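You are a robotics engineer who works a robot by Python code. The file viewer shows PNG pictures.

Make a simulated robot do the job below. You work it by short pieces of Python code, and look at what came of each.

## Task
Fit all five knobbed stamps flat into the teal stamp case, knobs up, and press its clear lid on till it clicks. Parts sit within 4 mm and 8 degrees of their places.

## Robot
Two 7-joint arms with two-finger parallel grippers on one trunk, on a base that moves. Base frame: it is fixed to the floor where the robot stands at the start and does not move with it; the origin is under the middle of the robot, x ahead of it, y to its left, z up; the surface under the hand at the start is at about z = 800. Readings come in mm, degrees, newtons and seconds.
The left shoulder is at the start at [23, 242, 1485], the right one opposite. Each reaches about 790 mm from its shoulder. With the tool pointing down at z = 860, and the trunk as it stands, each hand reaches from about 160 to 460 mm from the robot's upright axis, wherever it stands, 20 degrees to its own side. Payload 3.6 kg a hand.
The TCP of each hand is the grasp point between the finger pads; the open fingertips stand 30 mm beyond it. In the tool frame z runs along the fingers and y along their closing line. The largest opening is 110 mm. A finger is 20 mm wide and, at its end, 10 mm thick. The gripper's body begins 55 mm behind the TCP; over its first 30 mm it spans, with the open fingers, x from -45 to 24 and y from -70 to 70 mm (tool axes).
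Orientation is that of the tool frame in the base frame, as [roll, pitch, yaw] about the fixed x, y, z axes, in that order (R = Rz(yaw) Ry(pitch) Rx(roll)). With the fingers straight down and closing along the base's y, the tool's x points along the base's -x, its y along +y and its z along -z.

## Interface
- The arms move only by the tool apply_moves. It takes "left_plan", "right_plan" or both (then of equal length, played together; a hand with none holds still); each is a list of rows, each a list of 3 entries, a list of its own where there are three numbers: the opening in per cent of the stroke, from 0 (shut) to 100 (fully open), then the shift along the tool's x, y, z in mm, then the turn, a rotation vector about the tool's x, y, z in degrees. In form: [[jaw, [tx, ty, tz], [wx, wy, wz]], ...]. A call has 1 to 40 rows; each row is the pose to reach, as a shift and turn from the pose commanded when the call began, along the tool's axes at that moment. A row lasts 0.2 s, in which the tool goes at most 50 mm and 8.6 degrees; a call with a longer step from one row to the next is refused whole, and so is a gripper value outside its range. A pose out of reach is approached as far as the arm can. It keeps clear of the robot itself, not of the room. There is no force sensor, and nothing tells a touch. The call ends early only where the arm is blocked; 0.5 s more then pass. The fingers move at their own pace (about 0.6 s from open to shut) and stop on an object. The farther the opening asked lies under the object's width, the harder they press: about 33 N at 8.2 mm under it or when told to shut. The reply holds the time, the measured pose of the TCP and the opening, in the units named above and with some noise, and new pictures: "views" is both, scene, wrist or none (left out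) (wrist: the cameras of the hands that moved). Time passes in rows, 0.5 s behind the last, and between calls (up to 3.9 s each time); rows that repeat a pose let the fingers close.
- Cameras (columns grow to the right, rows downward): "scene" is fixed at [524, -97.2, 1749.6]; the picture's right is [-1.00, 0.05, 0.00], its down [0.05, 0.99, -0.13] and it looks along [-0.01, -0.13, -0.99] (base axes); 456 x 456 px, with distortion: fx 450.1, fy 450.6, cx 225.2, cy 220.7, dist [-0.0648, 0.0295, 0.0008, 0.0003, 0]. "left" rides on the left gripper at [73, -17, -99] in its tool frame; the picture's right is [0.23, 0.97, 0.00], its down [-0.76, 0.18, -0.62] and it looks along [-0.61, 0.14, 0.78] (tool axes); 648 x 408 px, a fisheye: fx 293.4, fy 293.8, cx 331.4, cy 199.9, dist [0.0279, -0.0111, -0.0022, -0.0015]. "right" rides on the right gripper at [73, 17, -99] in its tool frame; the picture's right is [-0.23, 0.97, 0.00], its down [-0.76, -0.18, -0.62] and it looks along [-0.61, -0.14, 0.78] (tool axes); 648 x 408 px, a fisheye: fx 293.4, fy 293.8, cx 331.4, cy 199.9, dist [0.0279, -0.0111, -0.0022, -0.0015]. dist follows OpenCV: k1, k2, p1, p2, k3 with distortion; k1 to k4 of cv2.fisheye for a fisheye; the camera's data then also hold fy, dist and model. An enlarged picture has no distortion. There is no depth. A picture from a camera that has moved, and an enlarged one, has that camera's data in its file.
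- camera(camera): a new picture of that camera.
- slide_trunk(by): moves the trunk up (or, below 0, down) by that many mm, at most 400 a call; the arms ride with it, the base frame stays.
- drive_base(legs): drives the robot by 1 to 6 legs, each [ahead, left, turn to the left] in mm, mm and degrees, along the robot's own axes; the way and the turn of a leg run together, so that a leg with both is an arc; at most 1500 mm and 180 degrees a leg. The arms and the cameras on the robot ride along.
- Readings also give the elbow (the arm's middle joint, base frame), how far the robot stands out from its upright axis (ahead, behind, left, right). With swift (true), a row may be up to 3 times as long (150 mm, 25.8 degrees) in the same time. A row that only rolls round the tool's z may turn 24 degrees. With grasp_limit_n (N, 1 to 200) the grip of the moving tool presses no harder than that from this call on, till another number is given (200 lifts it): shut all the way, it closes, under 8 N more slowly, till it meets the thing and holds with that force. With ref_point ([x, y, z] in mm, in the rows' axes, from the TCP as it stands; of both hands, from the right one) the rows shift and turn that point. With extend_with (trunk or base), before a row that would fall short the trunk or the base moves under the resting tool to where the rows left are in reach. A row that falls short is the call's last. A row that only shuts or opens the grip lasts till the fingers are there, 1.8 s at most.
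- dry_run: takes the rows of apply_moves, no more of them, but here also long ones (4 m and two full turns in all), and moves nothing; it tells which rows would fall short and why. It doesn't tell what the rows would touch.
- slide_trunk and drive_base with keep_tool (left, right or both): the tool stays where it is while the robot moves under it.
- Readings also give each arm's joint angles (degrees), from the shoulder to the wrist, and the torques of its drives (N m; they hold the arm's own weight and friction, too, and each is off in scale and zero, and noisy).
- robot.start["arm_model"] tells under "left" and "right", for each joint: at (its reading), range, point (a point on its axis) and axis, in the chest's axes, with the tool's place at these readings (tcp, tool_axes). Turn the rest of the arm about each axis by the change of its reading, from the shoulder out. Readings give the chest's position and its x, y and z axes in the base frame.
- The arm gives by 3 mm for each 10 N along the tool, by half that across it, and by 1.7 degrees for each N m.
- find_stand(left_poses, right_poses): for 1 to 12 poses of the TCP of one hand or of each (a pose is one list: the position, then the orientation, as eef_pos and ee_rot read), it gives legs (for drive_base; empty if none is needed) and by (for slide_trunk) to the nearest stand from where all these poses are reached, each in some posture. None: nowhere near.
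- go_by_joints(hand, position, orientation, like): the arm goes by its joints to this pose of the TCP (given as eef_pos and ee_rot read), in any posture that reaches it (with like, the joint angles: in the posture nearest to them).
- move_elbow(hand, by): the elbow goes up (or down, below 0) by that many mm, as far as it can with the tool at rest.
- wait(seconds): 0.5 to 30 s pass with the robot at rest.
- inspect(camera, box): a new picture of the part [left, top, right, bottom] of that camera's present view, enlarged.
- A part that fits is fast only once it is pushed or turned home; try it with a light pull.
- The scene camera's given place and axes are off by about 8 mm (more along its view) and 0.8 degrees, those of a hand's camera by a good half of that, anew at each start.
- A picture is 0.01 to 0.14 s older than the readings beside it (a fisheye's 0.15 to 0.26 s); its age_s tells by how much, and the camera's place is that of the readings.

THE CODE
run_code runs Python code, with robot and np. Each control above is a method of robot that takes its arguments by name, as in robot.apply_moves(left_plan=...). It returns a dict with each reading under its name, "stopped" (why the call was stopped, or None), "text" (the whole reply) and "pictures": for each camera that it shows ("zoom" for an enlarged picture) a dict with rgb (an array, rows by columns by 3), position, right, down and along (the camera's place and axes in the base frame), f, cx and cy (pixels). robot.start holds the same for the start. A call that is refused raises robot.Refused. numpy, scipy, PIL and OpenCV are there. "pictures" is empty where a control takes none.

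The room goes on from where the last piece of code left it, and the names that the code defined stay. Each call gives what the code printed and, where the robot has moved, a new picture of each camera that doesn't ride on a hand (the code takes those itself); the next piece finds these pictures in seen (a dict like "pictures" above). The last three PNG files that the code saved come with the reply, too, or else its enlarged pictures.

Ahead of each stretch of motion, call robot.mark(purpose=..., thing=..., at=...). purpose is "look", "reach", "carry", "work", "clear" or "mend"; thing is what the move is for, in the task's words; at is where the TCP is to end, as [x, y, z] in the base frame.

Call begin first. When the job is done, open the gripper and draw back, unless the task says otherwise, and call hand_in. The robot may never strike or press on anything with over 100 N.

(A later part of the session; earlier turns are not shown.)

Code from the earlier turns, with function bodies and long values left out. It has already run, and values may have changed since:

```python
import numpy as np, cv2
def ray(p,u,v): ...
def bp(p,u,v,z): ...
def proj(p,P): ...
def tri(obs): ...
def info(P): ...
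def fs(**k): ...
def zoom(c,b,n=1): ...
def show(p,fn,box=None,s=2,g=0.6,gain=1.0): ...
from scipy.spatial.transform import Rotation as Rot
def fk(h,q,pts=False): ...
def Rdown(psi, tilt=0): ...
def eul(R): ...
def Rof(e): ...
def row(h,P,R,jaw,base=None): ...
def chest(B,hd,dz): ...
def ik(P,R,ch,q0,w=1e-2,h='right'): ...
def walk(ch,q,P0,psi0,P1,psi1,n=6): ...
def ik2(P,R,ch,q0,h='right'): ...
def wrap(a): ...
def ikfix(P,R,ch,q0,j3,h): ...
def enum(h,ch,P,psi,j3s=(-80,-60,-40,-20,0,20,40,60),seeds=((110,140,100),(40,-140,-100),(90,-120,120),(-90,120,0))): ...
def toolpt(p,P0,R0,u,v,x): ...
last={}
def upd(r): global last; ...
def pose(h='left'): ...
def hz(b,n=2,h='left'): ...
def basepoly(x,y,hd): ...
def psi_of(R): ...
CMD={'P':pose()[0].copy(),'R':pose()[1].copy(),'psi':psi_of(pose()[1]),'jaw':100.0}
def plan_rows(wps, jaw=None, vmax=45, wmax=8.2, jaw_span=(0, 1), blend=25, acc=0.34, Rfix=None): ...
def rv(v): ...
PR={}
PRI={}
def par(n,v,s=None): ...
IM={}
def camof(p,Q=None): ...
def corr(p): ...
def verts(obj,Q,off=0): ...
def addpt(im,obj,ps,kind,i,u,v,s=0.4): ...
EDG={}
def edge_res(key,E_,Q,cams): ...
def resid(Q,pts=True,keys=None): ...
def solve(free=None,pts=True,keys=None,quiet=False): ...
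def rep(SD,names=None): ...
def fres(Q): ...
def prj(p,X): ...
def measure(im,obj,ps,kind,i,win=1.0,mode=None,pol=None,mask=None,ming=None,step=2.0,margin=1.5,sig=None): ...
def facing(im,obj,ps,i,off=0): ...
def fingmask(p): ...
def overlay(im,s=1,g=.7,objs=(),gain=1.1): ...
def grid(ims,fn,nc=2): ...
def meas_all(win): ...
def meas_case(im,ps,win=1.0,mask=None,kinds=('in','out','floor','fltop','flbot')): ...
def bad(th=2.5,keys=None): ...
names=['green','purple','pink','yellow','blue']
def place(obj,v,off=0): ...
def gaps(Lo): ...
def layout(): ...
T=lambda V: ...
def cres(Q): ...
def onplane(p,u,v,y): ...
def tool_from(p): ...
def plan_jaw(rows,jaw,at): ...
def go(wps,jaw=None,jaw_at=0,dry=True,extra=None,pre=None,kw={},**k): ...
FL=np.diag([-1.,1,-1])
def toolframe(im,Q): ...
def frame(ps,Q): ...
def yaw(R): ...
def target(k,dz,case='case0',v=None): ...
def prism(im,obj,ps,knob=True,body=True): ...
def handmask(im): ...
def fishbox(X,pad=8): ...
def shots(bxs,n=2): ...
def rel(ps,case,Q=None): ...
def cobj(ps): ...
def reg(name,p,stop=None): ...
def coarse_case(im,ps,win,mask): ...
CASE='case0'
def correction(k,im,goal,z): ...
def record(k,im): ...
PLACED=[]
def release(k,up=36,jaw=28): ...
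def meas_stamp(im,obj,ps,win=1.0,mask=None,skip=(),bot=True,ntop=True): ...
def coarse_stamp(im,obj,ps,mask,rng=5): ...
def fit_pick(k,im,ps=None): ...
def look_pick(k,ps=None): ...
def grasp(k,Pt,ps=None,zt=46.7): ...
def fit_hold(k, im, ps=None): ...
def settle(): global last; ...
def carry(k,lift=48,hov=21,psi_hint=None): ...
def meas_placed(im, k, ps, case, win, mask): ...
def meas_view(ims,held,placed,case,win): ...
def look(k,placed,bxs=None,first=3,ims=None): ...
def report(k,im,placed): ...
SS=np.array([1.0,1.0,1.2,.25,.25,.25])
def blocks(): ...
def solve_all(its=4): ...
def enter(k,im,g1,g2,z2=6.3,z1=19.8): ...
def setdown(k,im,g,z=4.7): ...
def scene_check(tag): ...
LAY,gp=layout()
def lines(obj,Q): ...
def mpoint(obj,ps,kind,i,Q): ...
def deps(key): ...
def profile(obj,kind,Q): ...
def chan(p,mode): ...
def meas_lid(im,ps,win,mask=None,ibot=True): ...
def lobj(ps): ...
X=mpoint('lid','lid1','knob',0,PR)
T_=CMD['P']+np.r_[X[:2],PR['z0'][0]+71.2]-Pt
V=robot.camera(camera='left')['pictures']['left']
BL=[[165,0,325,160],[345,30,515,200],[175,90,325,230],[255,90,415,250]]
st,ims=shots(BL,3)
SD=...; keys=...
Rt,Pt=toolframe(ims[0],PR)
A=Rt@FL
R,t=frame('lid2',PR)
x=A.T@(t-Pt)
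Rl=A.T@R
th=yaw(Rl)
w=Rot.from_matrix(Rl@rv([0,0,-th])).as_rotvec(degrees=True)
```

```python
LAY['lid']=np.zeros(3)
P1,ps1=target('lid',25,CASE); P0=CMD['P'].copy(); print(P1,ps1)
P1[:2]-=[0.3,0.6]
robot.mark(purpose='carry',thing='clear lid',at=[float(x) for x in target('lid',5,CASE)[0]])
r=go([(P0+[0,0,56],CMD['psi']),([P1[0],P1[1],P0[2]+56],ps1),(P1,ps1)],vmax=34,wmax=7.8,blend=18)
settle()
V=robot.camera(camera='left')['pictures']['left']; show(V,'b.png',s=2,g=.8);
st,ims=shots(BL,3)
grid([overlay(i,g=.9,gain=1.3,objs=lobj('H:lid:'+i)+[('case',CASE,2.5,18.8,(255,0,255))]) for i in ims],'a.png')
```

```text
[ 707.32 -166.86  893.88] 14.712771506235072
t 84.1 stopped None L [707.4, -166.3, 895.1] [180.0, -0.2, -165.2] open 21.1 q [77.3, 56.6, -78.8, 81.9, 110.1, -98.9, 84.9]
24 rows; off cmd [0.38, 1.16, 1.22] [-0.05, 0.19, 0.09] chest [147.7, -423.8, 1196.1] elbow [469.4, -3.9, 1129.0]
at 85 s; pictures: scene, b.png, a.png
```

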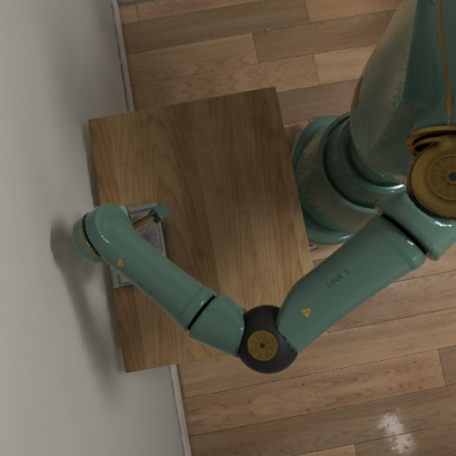

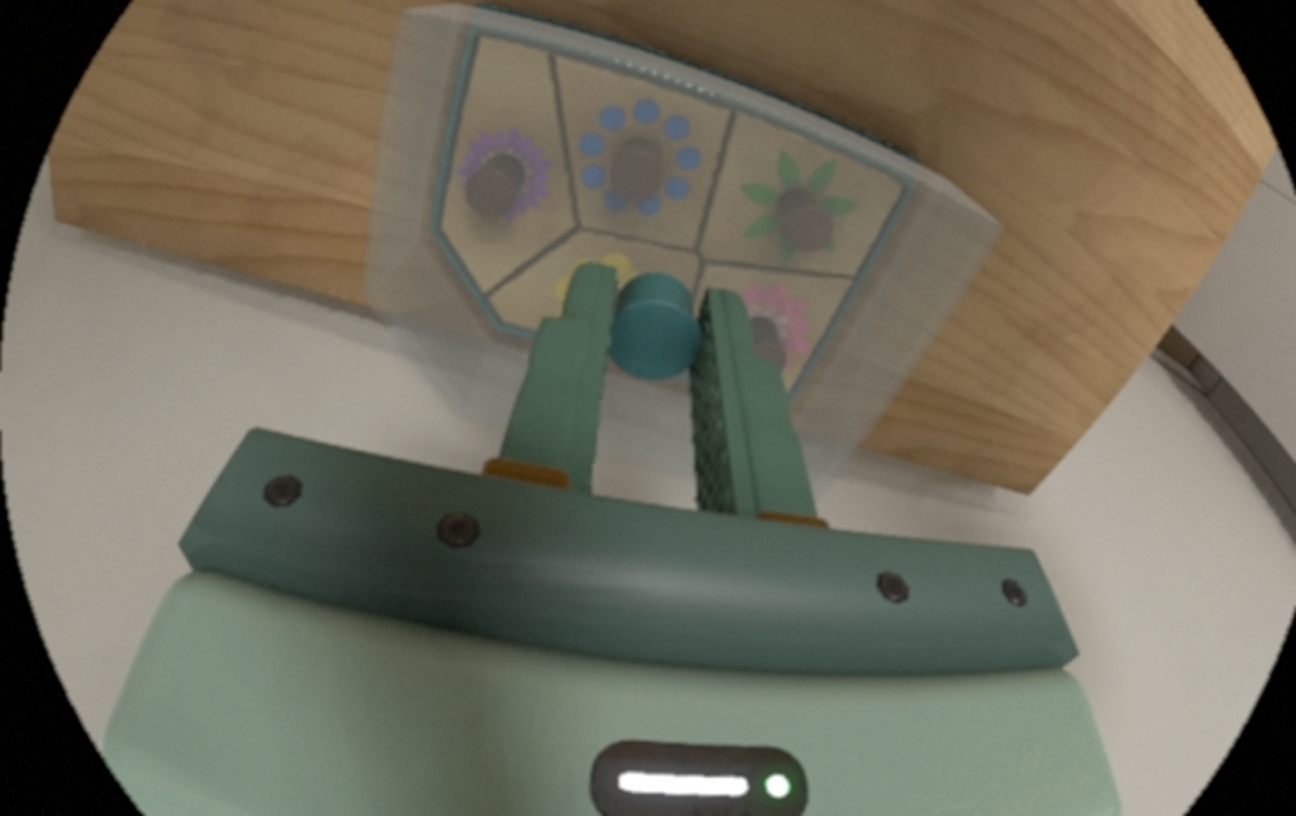

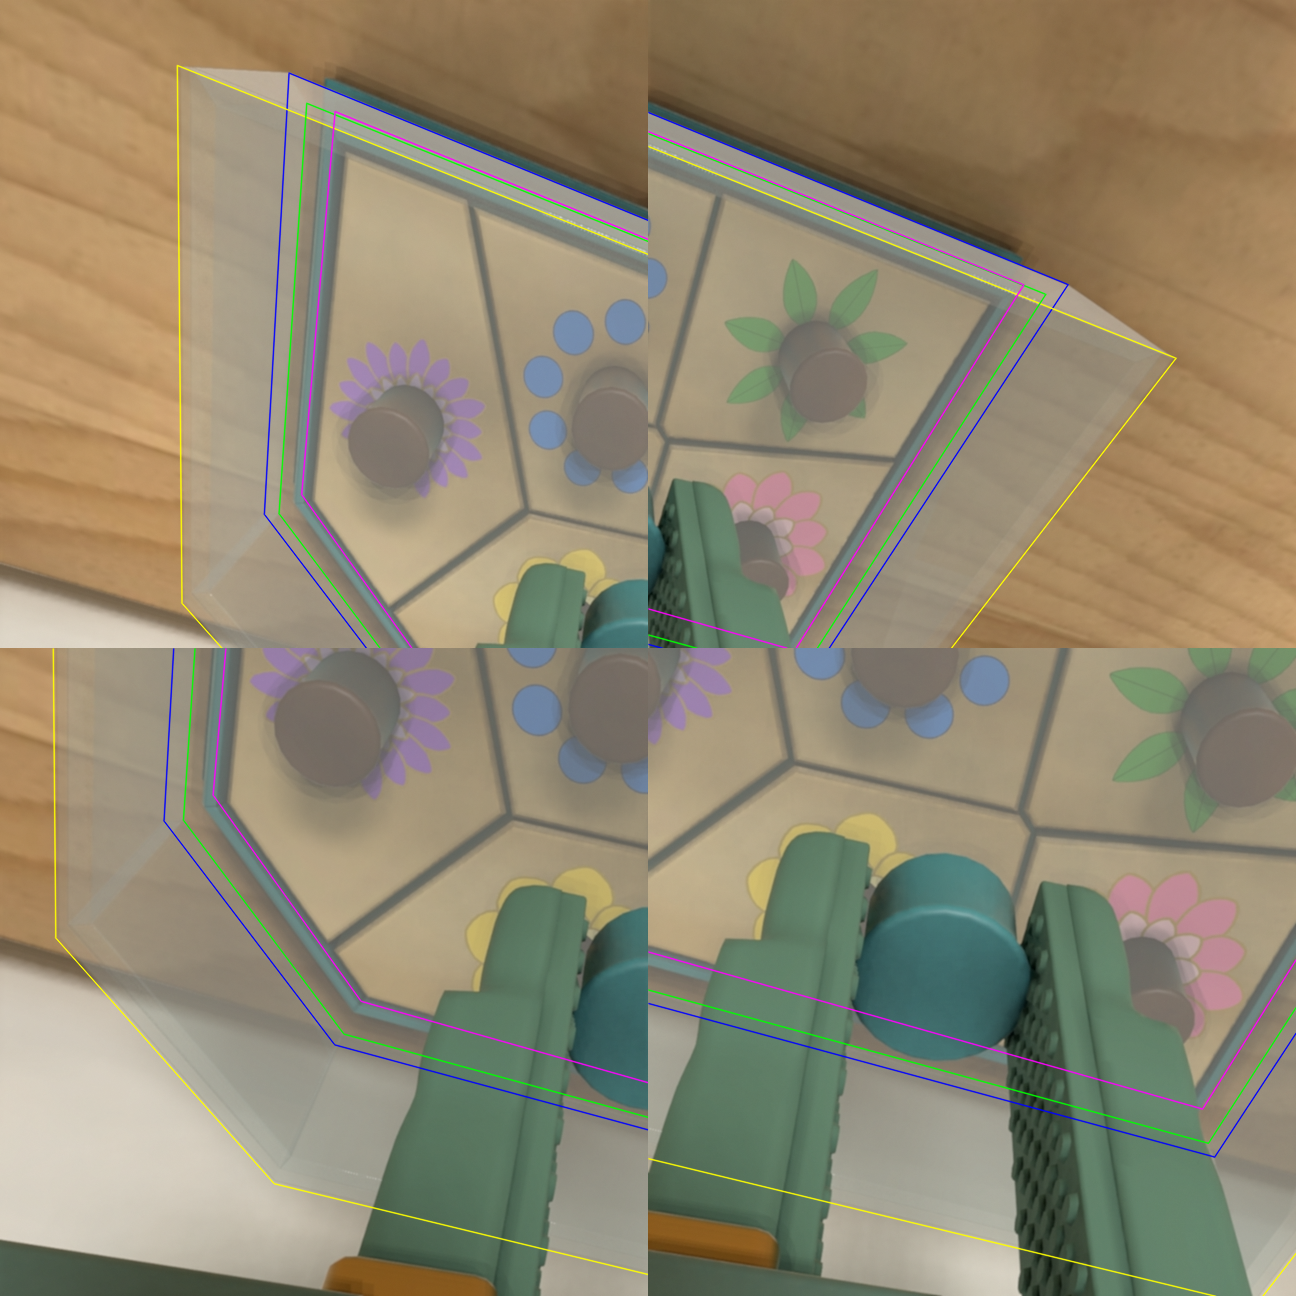

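```python
def lidmask(im):
    p=IM[im]; m=handmask(im).astype(np.uint8); R,t=frame('H:lid:'+im,PR); a=np.linspace(0,6.3,24); Cc=np.c_[12*np.cos(a),12*np.sin(a)]
    uv,_=prj(p,np.vstack([np.c_[Cc,np.full(24,z)] for z in (39.,55.)])@R.T+t); cv2.fillConvexPoly(m,cv2.convexHull(np.round(uv).astype(np.int32)),1)
    return m>0
def look_lid(ims,first=3):
    st=IM[ims[0]]['stop']
    for w in (first,1.0,.6):
        for im in ims:
            m=lidmask(im); ps='H:lid:'+im; white=cv2.dilate((np.asarray(IM[im]['rgb'])[...,2]>.85*np.asarray(IM[im]['rgb'])[...,0]).astype(np.uint8)*(np.asarray(IM[im]['rgb'])[...,2]>135),np.ones((5,5)))>0
            meas_lid(im,ps,min(w,1.0),m|white,ibot=False)
            for k,p_ in PLACED: m|=prism(im,k,p_,body=False)
            for k,p_ in PLACED:
                for i in range(len(lines(k,PR)[0])):
                    EDG.pop((im,k,p_,'top',i),None)
                    if w<2 and facing(im,k,p_,i)<-.03: measure(im,k,p_,'top',i,w,'red',-1,m,ming=2)
            for i in range(5):
                fc=facing(im,'case',CASE,i)
                for kd in ('out','flbot'): EDG.pop((im,'case',CASE,kd,i),None)
                if fc<-.33: measure(im,'case',CASE,'out',i,w,'teal',-1,m,ming=1.2,sig=.15)
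                if fc>0.03: measure(im,'case',CASE,'flbot',i,min(w,1.5),'teal',-1,m,ming=.8,sig=.25)
        keys=[q for q in EDG if q[0] in ims]; SD=solve(['hold_lid','stop_'+st],False,keys,quiet=True)
    bad(2.5,keys); v,h,tl=rel('H:lid:'+ims[0],CASE)
    print(st,'edges',len(keys),'stop',PR['stop_'+st],SD['stop_'+st][:3],'\nhold',PR['hold_lid'],SD['hold_lid'],'\nlid at',v,'h',round(h,2),'tilt',tl)
    grid([overlay(i,g=.9,gain=1.3) for i in ims],'a.png')
SD=solve_all()
look_lid(ims)
```

```text
it 2 chi2 257.8 n 1426
('L26_0', 'purple', 'purplein', 'top', 3) [-0.25 -0.08]
('L26_2', 'purple', 'purplein', 'top', 3) [-0.36 -0.25]
('L26_3', 'green', 'greenin', 'top', 3) [-0.43]
L26 edges 44 stop [-1.29  0.45  0.81 -0.04  0.81  0.13] [0.14 0.12 0.08] 
hold [ -0.68   0.12  -5.96 -70.34   0.13   0.29] [0.07 0.07 0.09 0.1  0.22 0.24] 
lid at [-0.76  0.4   0.21] h 26.21 tilt [0.09 1.2 ]
at 85 s; pictures: a.png
```

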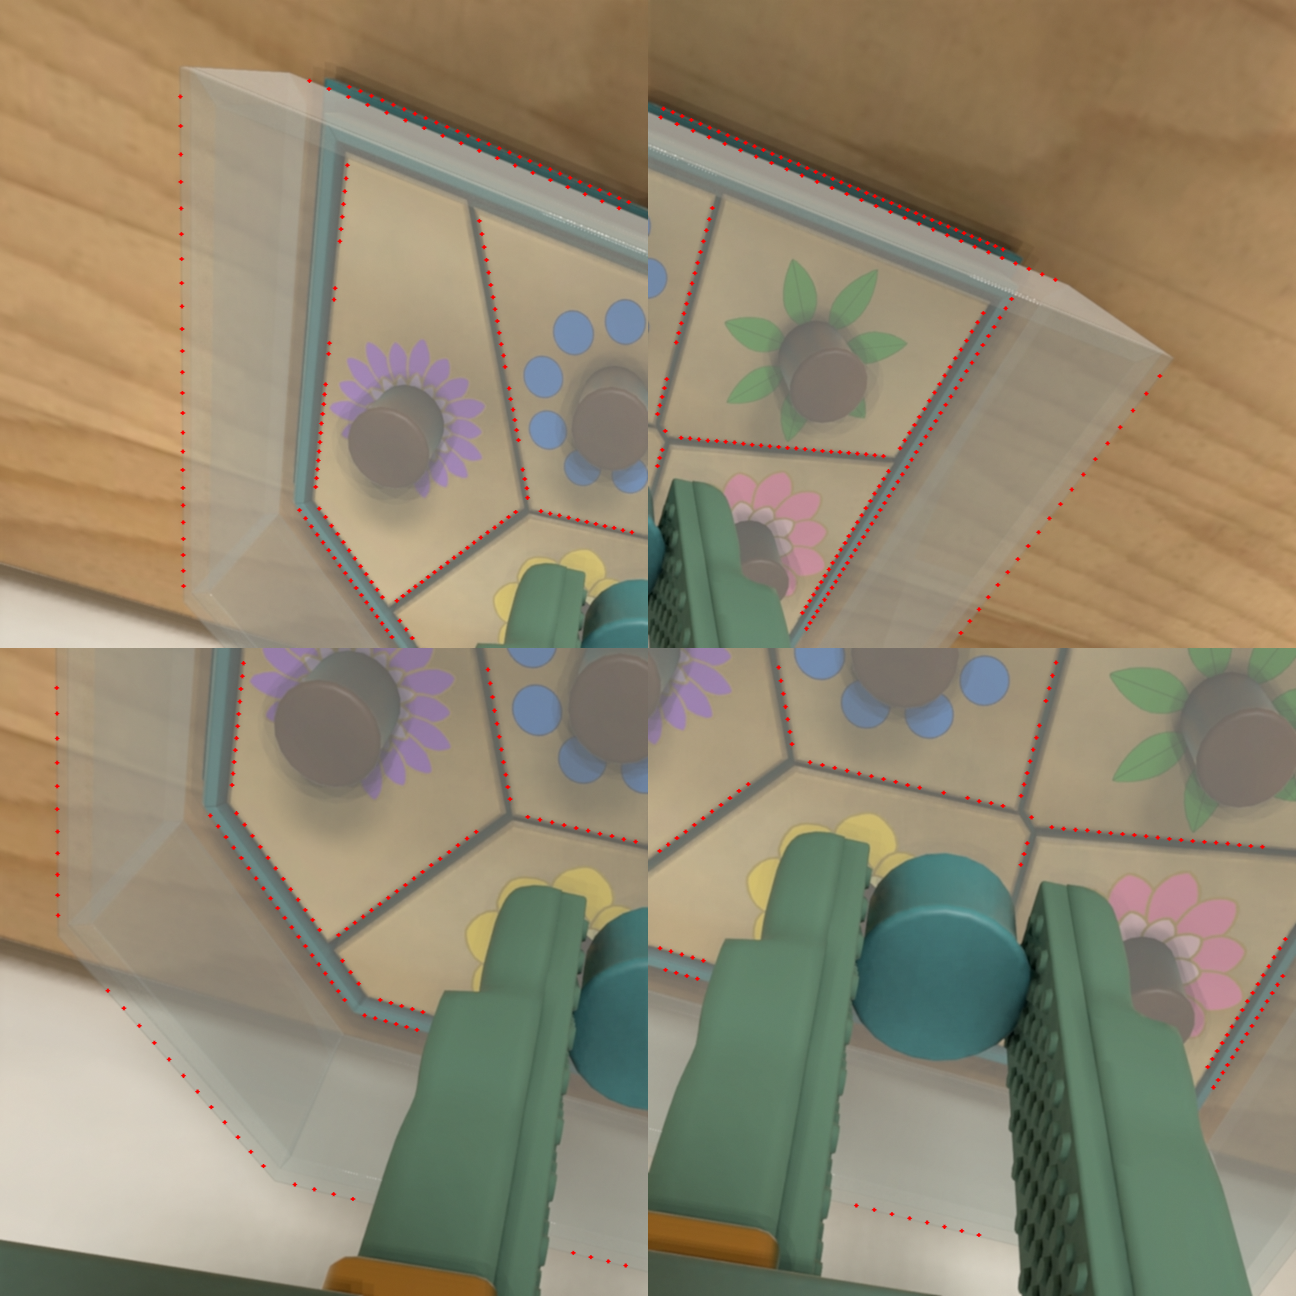

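```python
keys=[q for q in EDG if q[0] in ims]
print('pic tool rot vs cmd',Rot.from_matrix(tool_from(IM[ims[0]])[1]@CMD['R'].T).as_rotvec(degrees=True))
PR['hold_lid']=PRI['hold_lid'][0].copy()
for lab,ks,sr in [('all, tight',keys,.05),('no flange',[q for q in keys if q[3]!='flbot'],.25),('no flange tight',[q for q in keys if q[3]!='flbot'],.05),('case only',[q for q in keys if q[1]=='case'],.15),('stamps only',[q for q in keys if q[1] in names],.15)]:
    PRI['stop_'+st]=(np.zeros(6),np.array([2,2,2,sr,sr,.3])); solve(['stop_'+st],False,ks)
    print(lab,PR['stop_'+st],rel('H:lid:'+ims[0],CASE))
for q,r_ in zip(keys,resid(PR,False,keys)): print(q[0][-1],q[1],q[3],q[4],(r_*EDG[q]['s']).round(2),end='; ')
reg('S26a',zoom('scene',[104,195,180,271],3)); reg('S26b',zoom('scene',[104,222,180,298],3))
grid([overlay(s_,2,g=.8,gain=1.4,objs=lobj('H:lid:'+ims[0])[:2]) for s_ in ['S26a','S26b']],'a.png')
```

```text
pic tool rot vs cmd [-0.1   0.07  0.13]
it 3 chi2 147.1 n 92
all, tight [-2.19  0.34  0.63  0.05  0.16  0.03] (array([-0.85,  0.38,  0.15]), np.float64(26.26224683559144), array([-0.01,  0.3 ]))
it 2 chi2 95.2 n 88
no flange [-1.31  0.42  0.77 -0.02  0.78  0.14] (array([-0.75,  0.35,  0.26]), np.float64(26.40792628060001), array([0.01, 0.94]))
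it 3 chi2 141.8 n 88
no flange tight [-2.16  0.34  0.58  0.06  0.15  0.03] (array([-0.82,  0.39,  0.15]), np.float64(26.210446957408408), array([-0. ,  0.3]))
it 2 chi2 4.2 n 22
case only [-2.66  0.26  0.78  0.07  0.07 -0.08] (array([-1.23,  0.38,  0.04]), np.float64(26.41756676298735), array([-0.  ,  0.22]))
it 3 chi2 86.3 n 60
stamps only [-1.64  0.42  0.71 -0.02  0.53  0.11] (array([-0.77,  0.36,  0.23]), np.float64(26.348789709802872), array([-0.02,  0.68]))
0 lid top 0 [-0.09 -0.11]; 0 lid bot 1 [0.03 0.  ]; 0 purple top 1 [-0.24 -0.02]; 0 purple top 2 [0.19 0.24]; 0 purple top 3 [-0.26 -0.16]; 0 yellow top 5 [0.09 0.12]; 0 blue top 1 [ 0.02 -0.03]; 0 blue top 2 [-0.13 -0.15]; 0 case flbot 1 [-0.42 -0.29]; 0 case out 4 [0.03 0.14]; 1 lid bot 1 [-0.02 -0.07]; 1 lid top 2 [ 0.04 -0.02]; 1 green top 1 [0.07 0.04]; 1 green top 2 [-0.08 -0.03]; 1 green top 3 [-0.25]; 1 pink top 3 [0.06 0.05]; 1 yellow top 3 [-0.29 -0.3 ]; 1 blue top 0 [-0.09 -0.08]; 1 case flbot 1 [-0.17 -0.04]; 1 case out 2 [-0.04 -0.13]; 2 lid top 0 [-0.08 -0.12]; 2 lid top 3 [-0.19 -0.25]; 2 lid top 4 [-0.25 -0.23]; 2 purple top 1 [-0.14  0.1 ]; 2 purple top 2 [0.13 0.22]; 2 purple top 3 [-0.36 -0.28]; 2 yellow top 4 [0.13 0.14]; 2 yellow top 5 [0.06 0.07]; 2 blue top 1 [-0.   -0.05]; 2 blue top 2 [ 0.02 -0.05]; 2 case out 3 [0.2  0.24]; 2 case out 4 [0.   0.13]; 3 lid top 3 [-0.24 -0.2 ]; 3 green top 2 [0.05 0.01]; 3 green top 3 [-0.42]; 3 purple top 1 [-0.15  0.04]; 3 pink top 3 [ 0.01 -0.02]; 3 yellow top 3 [-0.21 -0.22]; 3 yellow top 4 [0.11 0.12]; 3 blue top 0 [-0.04  0.03]; 3 blue top 1 [-0.03 -0.04]; 3 blue top 2 [ 0.01 -0.01]; 3 case out 2 [-0.11 -0.13]; 3 case out 3 [0.19 0.2 ];
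at 85 s; pictures: a.png
```

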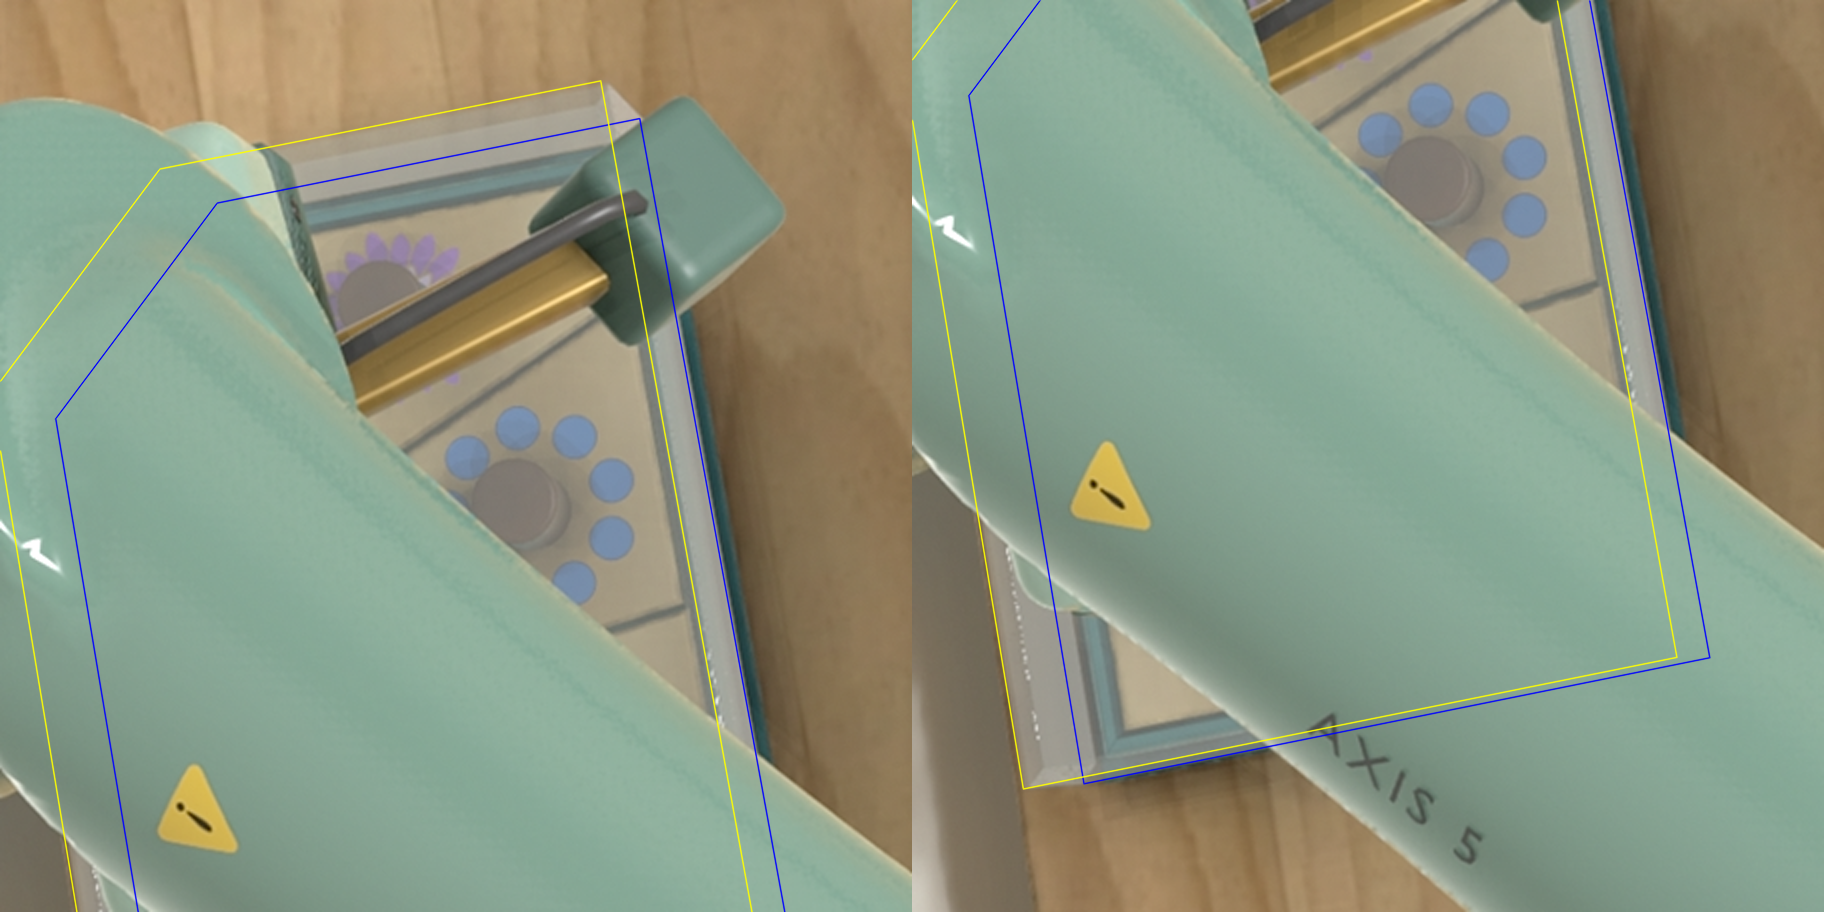

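```python
def look_lid(ims,first=3):
    st=IM[ims[0]]['stop']; PRI['stop_'+st]=(np.zeros(6),np.array([2,2,2,.18,.18,.3]))
    for w in (first,1.0,.6):
        for im in ims:
            m=lidmask(im); ps='H:lid:'+im
            meas_lid(im,ps,min(w,2.0),m,ibot=False)
            for k,p_ in PLACED: m|=prism(im,k,p_,body=False)
            for i in range(5):
                fc=facing(im,'case',CASE,i)
                for kd in ('out','flbot'): EDG.pop((im,'case',CASE,kd,i),None)
                if fc<-.3: measure(im,'case',CASE,'out',i,w,'teal',-1,m,ming=1.2,sig=.15)
                if fc>0.03: measure(im,'case',CASE,'flbot',i,min(w,1.5),'teal',-1,m,ming=.8,sig=.25)
        keys=[q for q in EDG if q[0] in ims]; SD=solve(['hold_lid','stop_'+st],False,keys,quiet=True)
    bad(2.5,keys); v,h,tl=rel('H:lid:'+ims[0],CASE)
    print(st,'edges',len(keys),'stop',PR['stop_'+st],SD['stop_'+st][:3],'\nhold',PR['hold_lid'],SD['hold_lid'],'\nlid at',v,'h',round(h,2),'tilt',tl)
    print('cmd height of the lid',CMD['P'][2]+PRI['hold_lid'][0][3]-PR['z0'][0])
    grid([overlay(i,g=.9,gain=1.3) for i in ims],'a.png')
PRI['stop_'+st]=(np.zeros(6),np.array([2,2,2,.15,.15,.3])); solve(['stop_'+st],False,[q for q in keys if q[1]=='case'])
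for q in [q for q in keys if q[1] in names]: EDG.pop(q)
d1,dp=correction('lid',ims[0],np.zeros(3),21.5); d2,_=correction('lid',ims[0],np.zeros(3),11)
print(d1,d2,dp)
r=go([(CMD['P']+d1,CMD['psi']+dp),(CMD['P']+d2,CMD['psi']+dp)],vmax=4.5,blend=1,acc=.5); settle()
print(last['left_joint torques'])
st,ims=shots(BL,3); look_lid(ims)
```

```text
it 2 chi2 4.2 n 22
[ 1.27 -0.19 -4.92] [  1.27  -0.19 -15.42] -0.03983476916948803
t 86.0 stopped None L [708.6, -165.8, 879.0] [180.0, -0.2, -165.2] open 21.1 q [75.5, 55.7, -78.8, 80.3, 108.2, -96.6, 83.4]
5 rows; off cmd [0.31, 1.85, 0.54] [-0.05, 0.19, 0.13] chest [147.7, -423.8, 1196.1] elbow [468.2, -10.6, 1123.4]
[13.49, 3.61, 5.26, 2.03, -0.03, -0.03, 0.19]
L27 edges 16 stop [-0.64 -0.73  0.55 -0.01  0.06  0.07] [0.24 0.32 0.15] 
hold [ -1.78   0.34  -5.97 -69.69  -0.31  -0.31] [0.08 0.08 0.09 0.1  0.22 0.25] 
lid at [-1.37  0.23  0.04] h 10.7 tilt [-0.3  -0.17]
cmd height of the lid 9.60138087145117
at 87 s; pictures: scene, a.png
```

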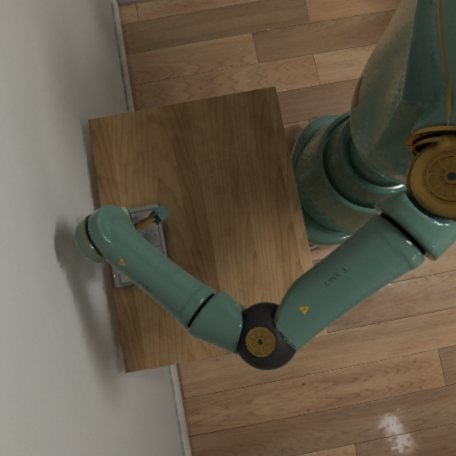

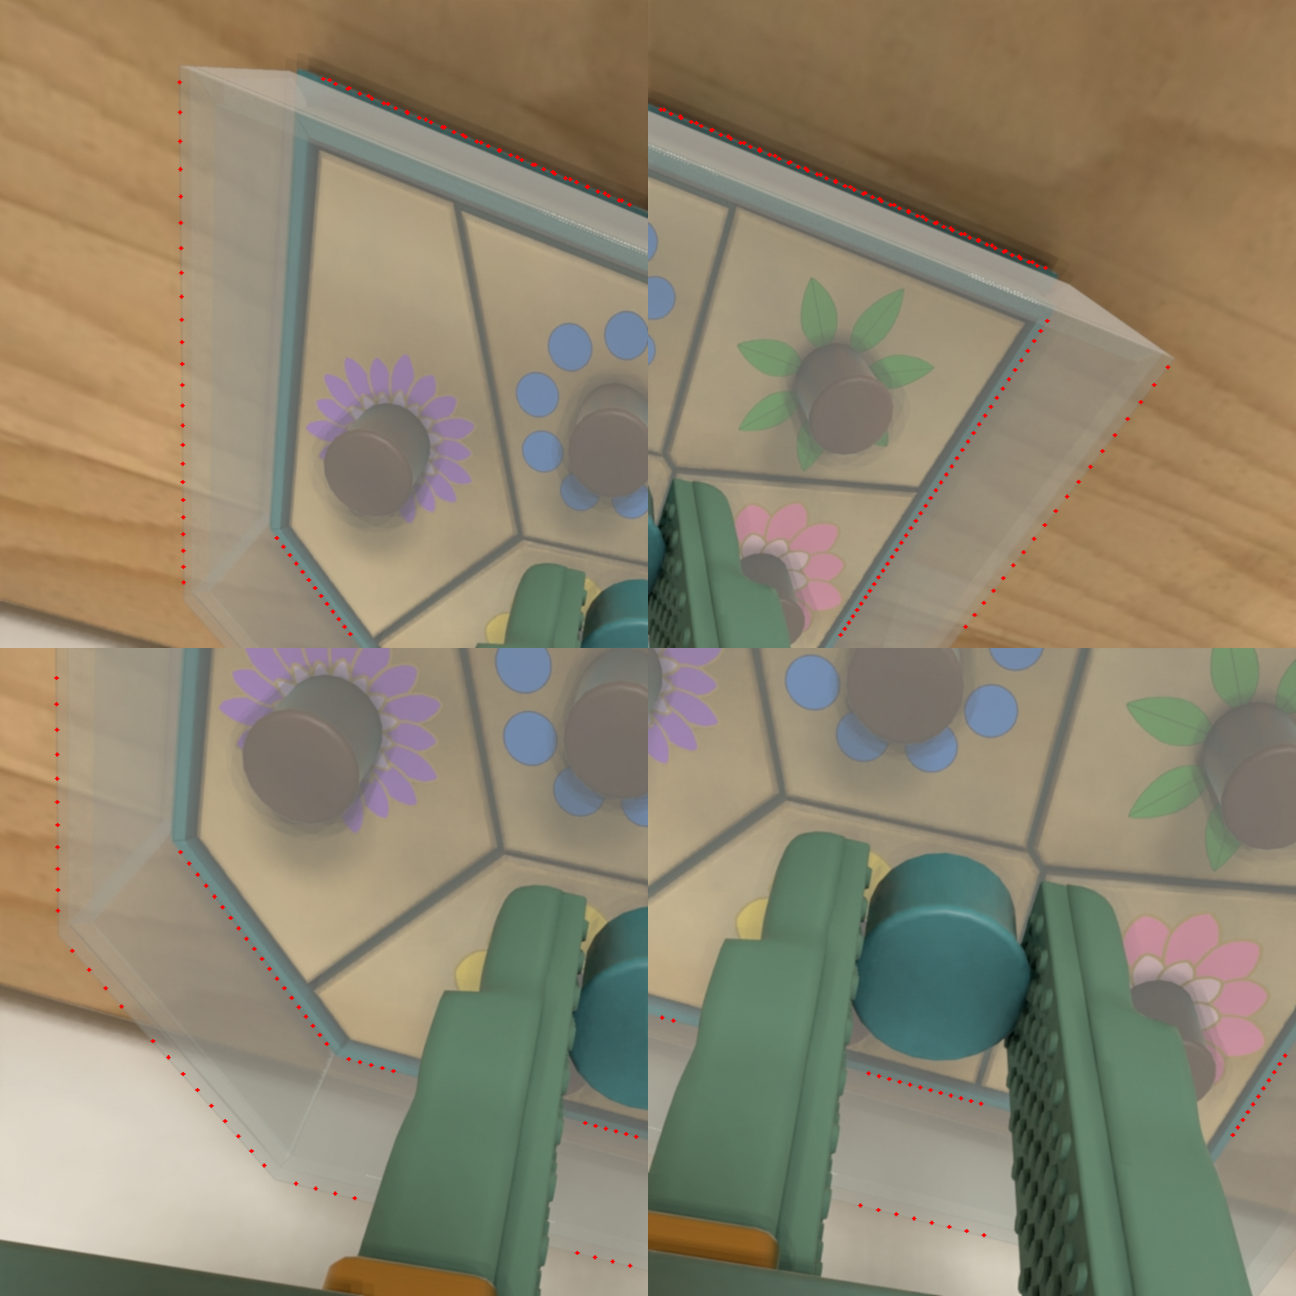

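```python
_ml=meas_lid
def meas_lid(im,ps,win,mask=None,ibot=True):
    _ml(im,ps,win,mask,ibot)
    if ps.startswith('H:') or ps=='lidon':
        for i in range(5):
            if (im,'lid',ps,'bot',i) in EDG: EDG.pop((im,'lid',ps,'bot',i))
            if facing(im,'lid',ps,i,PR['lidp'][0])>0: measure(im,'lid',ps,'bot',i,min(win,1.0),'red',-1,mask,ming=2,step=3,sig=.15)
PR['hold_lid']=PRI['hold_lid'][0].copy(); look_lid(ims)
h0=rel('H:lid:'+ims[0],CASE)[1]; Zfree=CMD['P'][2]-h0   # commanded z of the TCP for a lid height of 0
tq0=np.array(last['left_joint torques'])
def force():
    q=np.array(last['left_joint angles']); Rc=np.array(last['chest axes']).T; T0=fk('left',q)[0]
    J=np.array([(fk('left',q+np.eye(7)[i]*.1)[0]-T0)/np.radians(.1)/1000 for i in range(7)])@Rc.T
    dt=np.array(last['left_joint torques'])-tq0; return -np.linalg.lstsq(J[:4],dt[:4],rcond=None)[0]
robot.mark(purpose='work',thing='clear lid',at=[float(CMD['P'][0]),float(CMD['P'][1]),float(Zfree+4.8)])
r=go([([CMD['P'][0],CMD['P'][1],Zfree+4.8-6.5],CMD['psi'])],vmax=3.5,acc=.6); settle()
print(last['left_joint torques'],'force on hand',force())
st,ims=shots(BL,3); look_lid(ims)
```

```text
L27 edges 16 stop [-0.64 -0.73  0.55 -0.01  0.06  0.07] [0.24 0.32 0.15] 
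hold [ -0.9    0.15  -5.99 -70.28   0.09   0.48] [0.07 0.07 0.09 0.1  0.21 0.23] 
lid at [-0.48  0.13  0.02] h 10.1 tilt [0.01 0.67]
cmd height of the lid 9.60138087145117
t 87.7 stopped None L [708.6, -166.8, 874.5] [180.0, -0.1, -165.2] open 21.1 q [74.9, 55.1, -78.7, 79.4, 107.6, -95.9, 82.7]
5 rows; off cmd [0.31, 0.85, 7.84] [-0.03, 0.1, 0.13] chest [146.0, -424.4, 1195.9] elbow [472.2, -11.6, 1118.4]
[8.31, 2.0, 1.96, 1.89, -0.01, 0.47, 0.21] force on hand [-0.08  1.61 11.72]
L28 edges 16 stop [-1.51  1.19  0.17  0.05  0.08  0.13] [0.23 0.31 0.15] 
hold [ -0.54   0.09  -6.04 -70.26   0.01   0.16] [0.07 0.07 0.09 0.1  0.21 0.23] 
lid at [-0.23  0.07  0.01] h 4.95 tilt [-0.07  0.23]
cmd height of the lid -2.2031911247868265
at 88 s; pictures: scene, a.png
```

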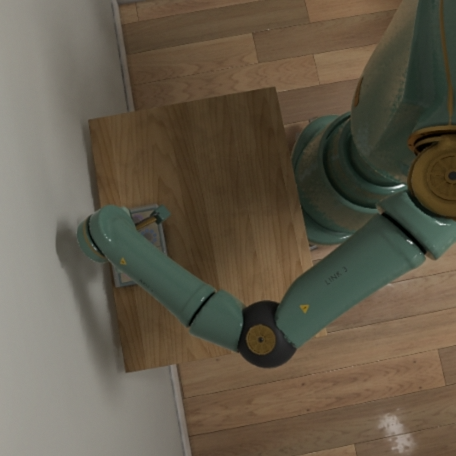

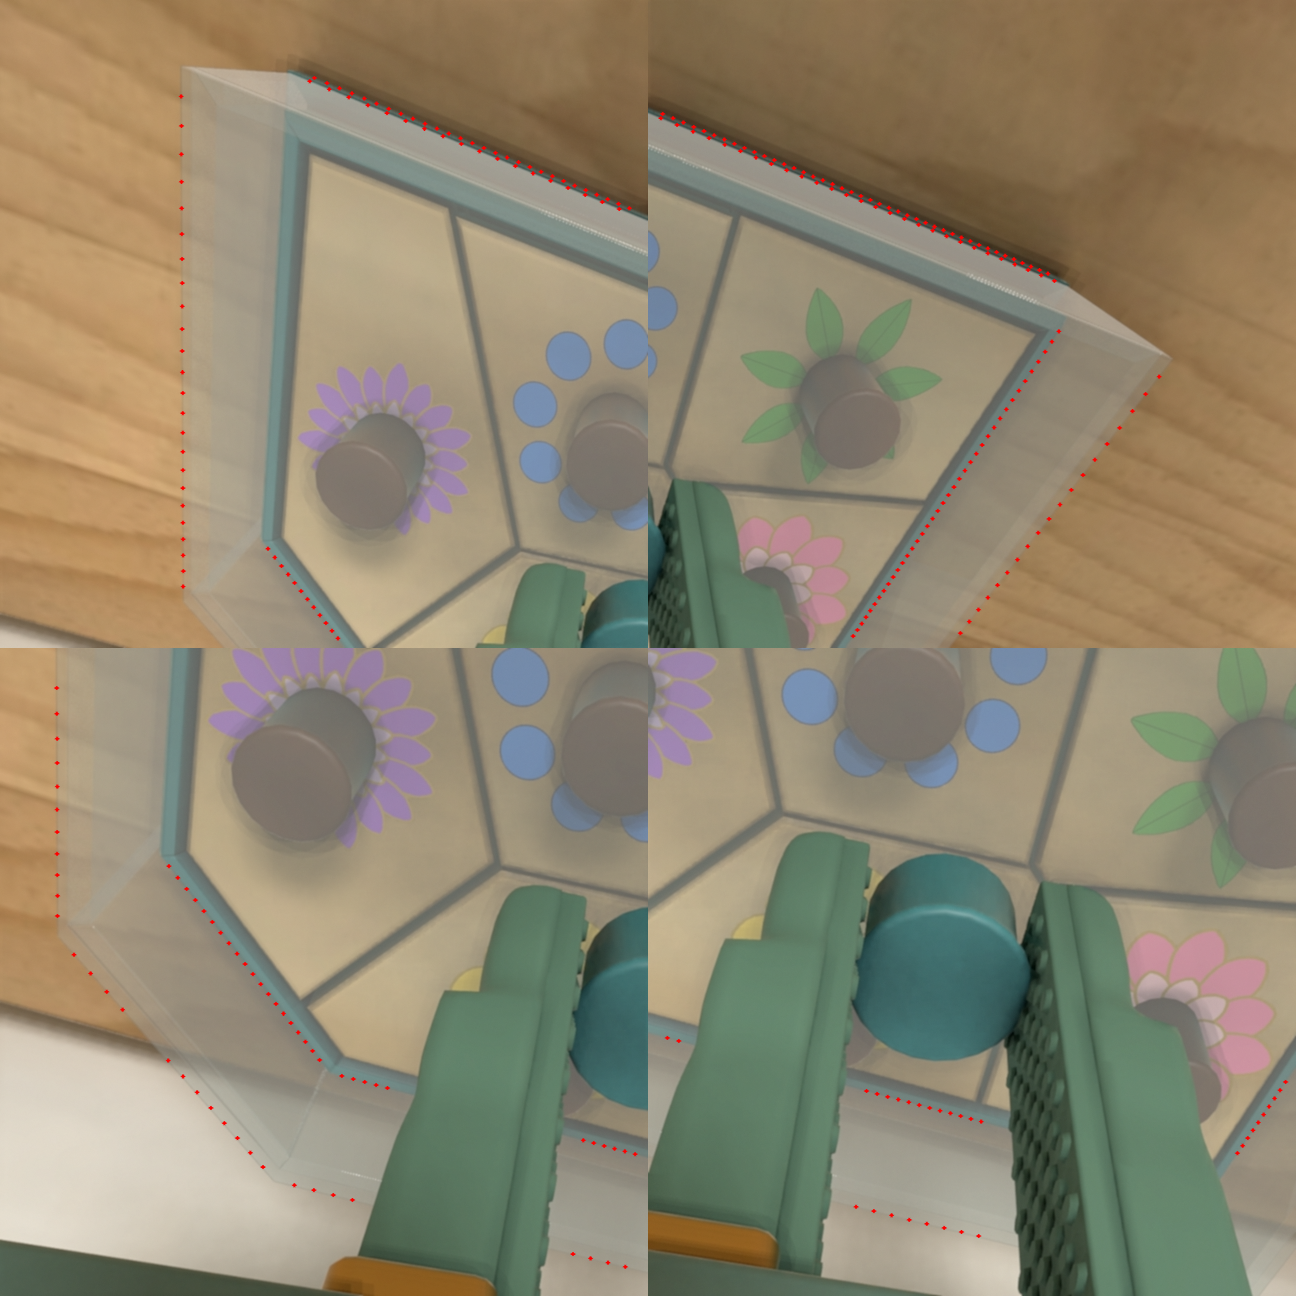

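```python
press_ims=ims
robot.mark(purpose='work',thing='clear lid',at=[float(CMD['P'][0]),float(CMD['P'][1]),float(Zfree+8.2)])
r=go([([CMD['P'][0],CMD['P'][1],Zfree+4.9+3.3],CMD['psi'])],vmax=4,acc=.6); settle()
print(last['left_joint torques'],'force on hand',force())
st,ims=shots(BL,3); look_lid(ims)
def shift(a,b,box):
    A=np.asarray(IM[a]['rgb'],np.float32).mean(2)[box[1]:box[3],box[0]:box[2]].copy(); B=np.asarray(IM[b]['rgb'],np.float32).mean(2)[box[1]:box[3],box[0]:box[2]].copy()
    return np.round(cv2.phaseCorrelate(A,B,cv2.createHanningWindow(A.shape[::-1],cv2.CV_32F))[0],2)
print('stamps moved in view',shift(press_ims[0],ims[0],(290,340,480,540)),'table moved in view',shift(press_ims[0],ims[0],(0,200,170,560)))
```

```text
t 89.5 stopped None L [709.1, -169.0, 876.7] [180.0, -0.3, -165.2] open 21.1 q [75.2, 55.4, -78.7, 79.9, 108.0, -96.3, 83.1]
4 rows; off cmd [0.81, -1.35, 0.14] [-0.08, 0.29, 0.13] chest [146.5, -422.2, 1196.9] elbow [472.3, -10.7, 1120.1]
[14.52, 3.89, 5.88, 2.35, -0.06, -0.01, 0.21] force on hand [ 1.48 -0.18 -3.25]
L29 edges 14 stop [ 0.16  1.34 -3.36  0.02 -0.02 -0.12] [0.23 0.33 0.15] 
hold [ -0.39   0.06  -6.05 -70.26   0.     0.03] [0.07 0.07 0.09 0.1  0.21 0.23] 
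lid at [ 2.27  1.09 -0.15] h 3.48 tilt [-0.19  0.  ]
cmd height of the lid 7.696808875213151
stamps moved in view [-0.1   0.49] table moved in view [ 8.05 -6.8 ]
at 90 s; pictures: scene, a.png
```

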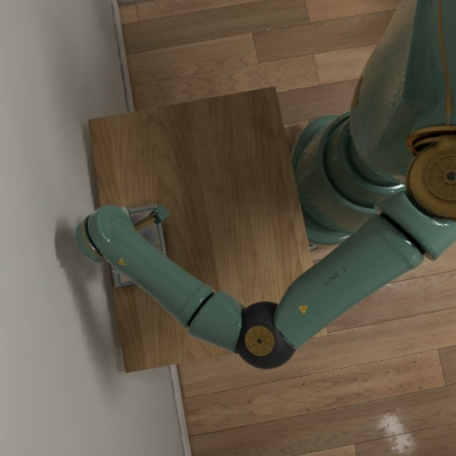

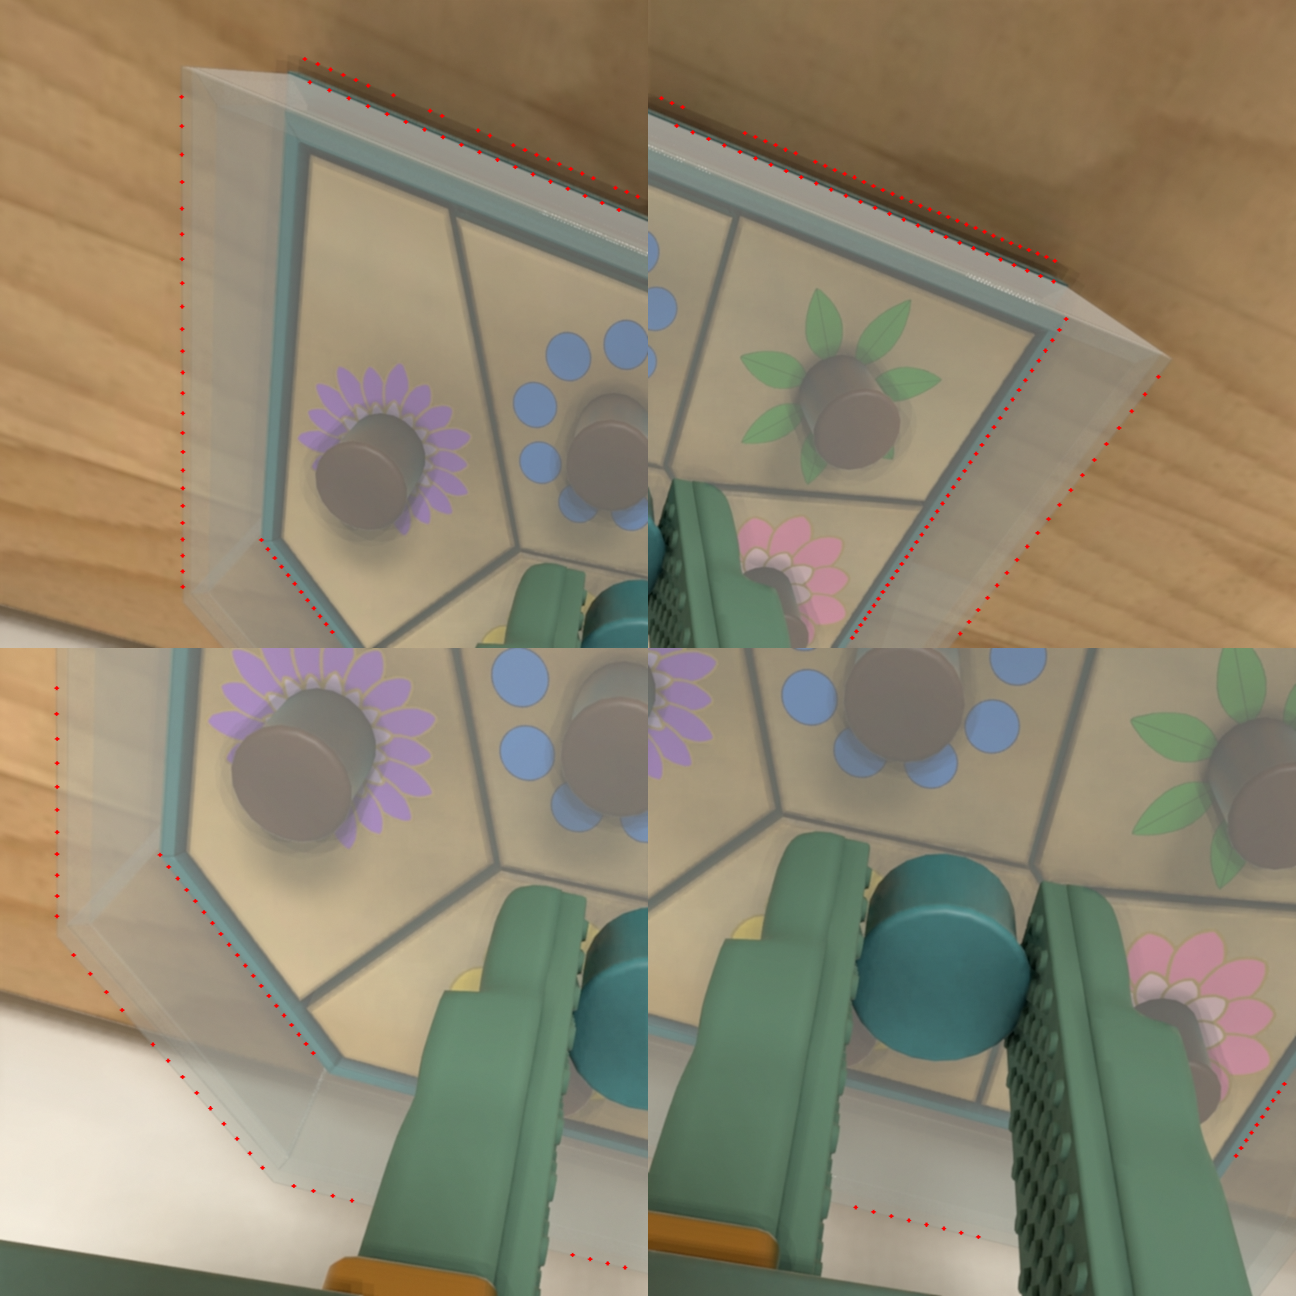

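```python
robot.mark(purpose='work',thing='clear lid',at=[float(CMD['P'][0]),float(CMD['P'][1]),float(Zfree+4.9)])
r=go([([CMD['P'][0],CMD['P'][1],Zfree+4.9-1.2],CMD['psi'])],vmax=3.5,acc=.6)
P0=CMD['P'].copy(); End=np.array([510,-150,960.])
robot.mark(purpose='clear',thing='clear lid',at=[float(x) for x in End])
r=go([(P0+[0,0,50],CMD['psi']),(End,CMD['psi'])],pre=45,jaw=100,jaw_at=0.55,vmax=38,blend=22)
settle()
reg('SF',zoom('scene',[96,196,196,296],3)); reg('SFa',zoom('scene',[104,195,180,271],3)); reg('SFb',zoom('scene',[104,220,180,296],3))
V=robot.camera(camera='left')['pictures']['left']; show(V,'b.png',s=2,g=.8); show(IM['SF'],'a.png',s=2.5,g=.8,gain=1.3);
```

```text
t 90.7 stopped None L [709.1, -166.4, 874.4] [180.0, -0.2, -165.2] open 21.1 q [74.9, 55.2, -78.6, 79.5, 107.7, -96.0, 82.7]
3 rows; off cmd [0.81, 1.25, 2.34] [-0.05, 0.19, 0.13] chest [146.9, -422.6, 1196.7] elbow [472.2, -14.1, 1121.0]
t 93.4 stopped None L [509.3, -149.6, 961.9] [-179.7, -0.1, -165.2] open 109.8 q [77.7, 86.7, -78.5, 134.3, 114.6, -101.5, 108.9]
10 rows; off cmd [-0.7, 0.4, 1.9] [-0.32, 0.02, 0.13] chest [147.1, -422.6, 1196.6] elbow [353.2, 93.0, 1183.7]
at 94 s; pictures: scene, b.png, a.png
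```

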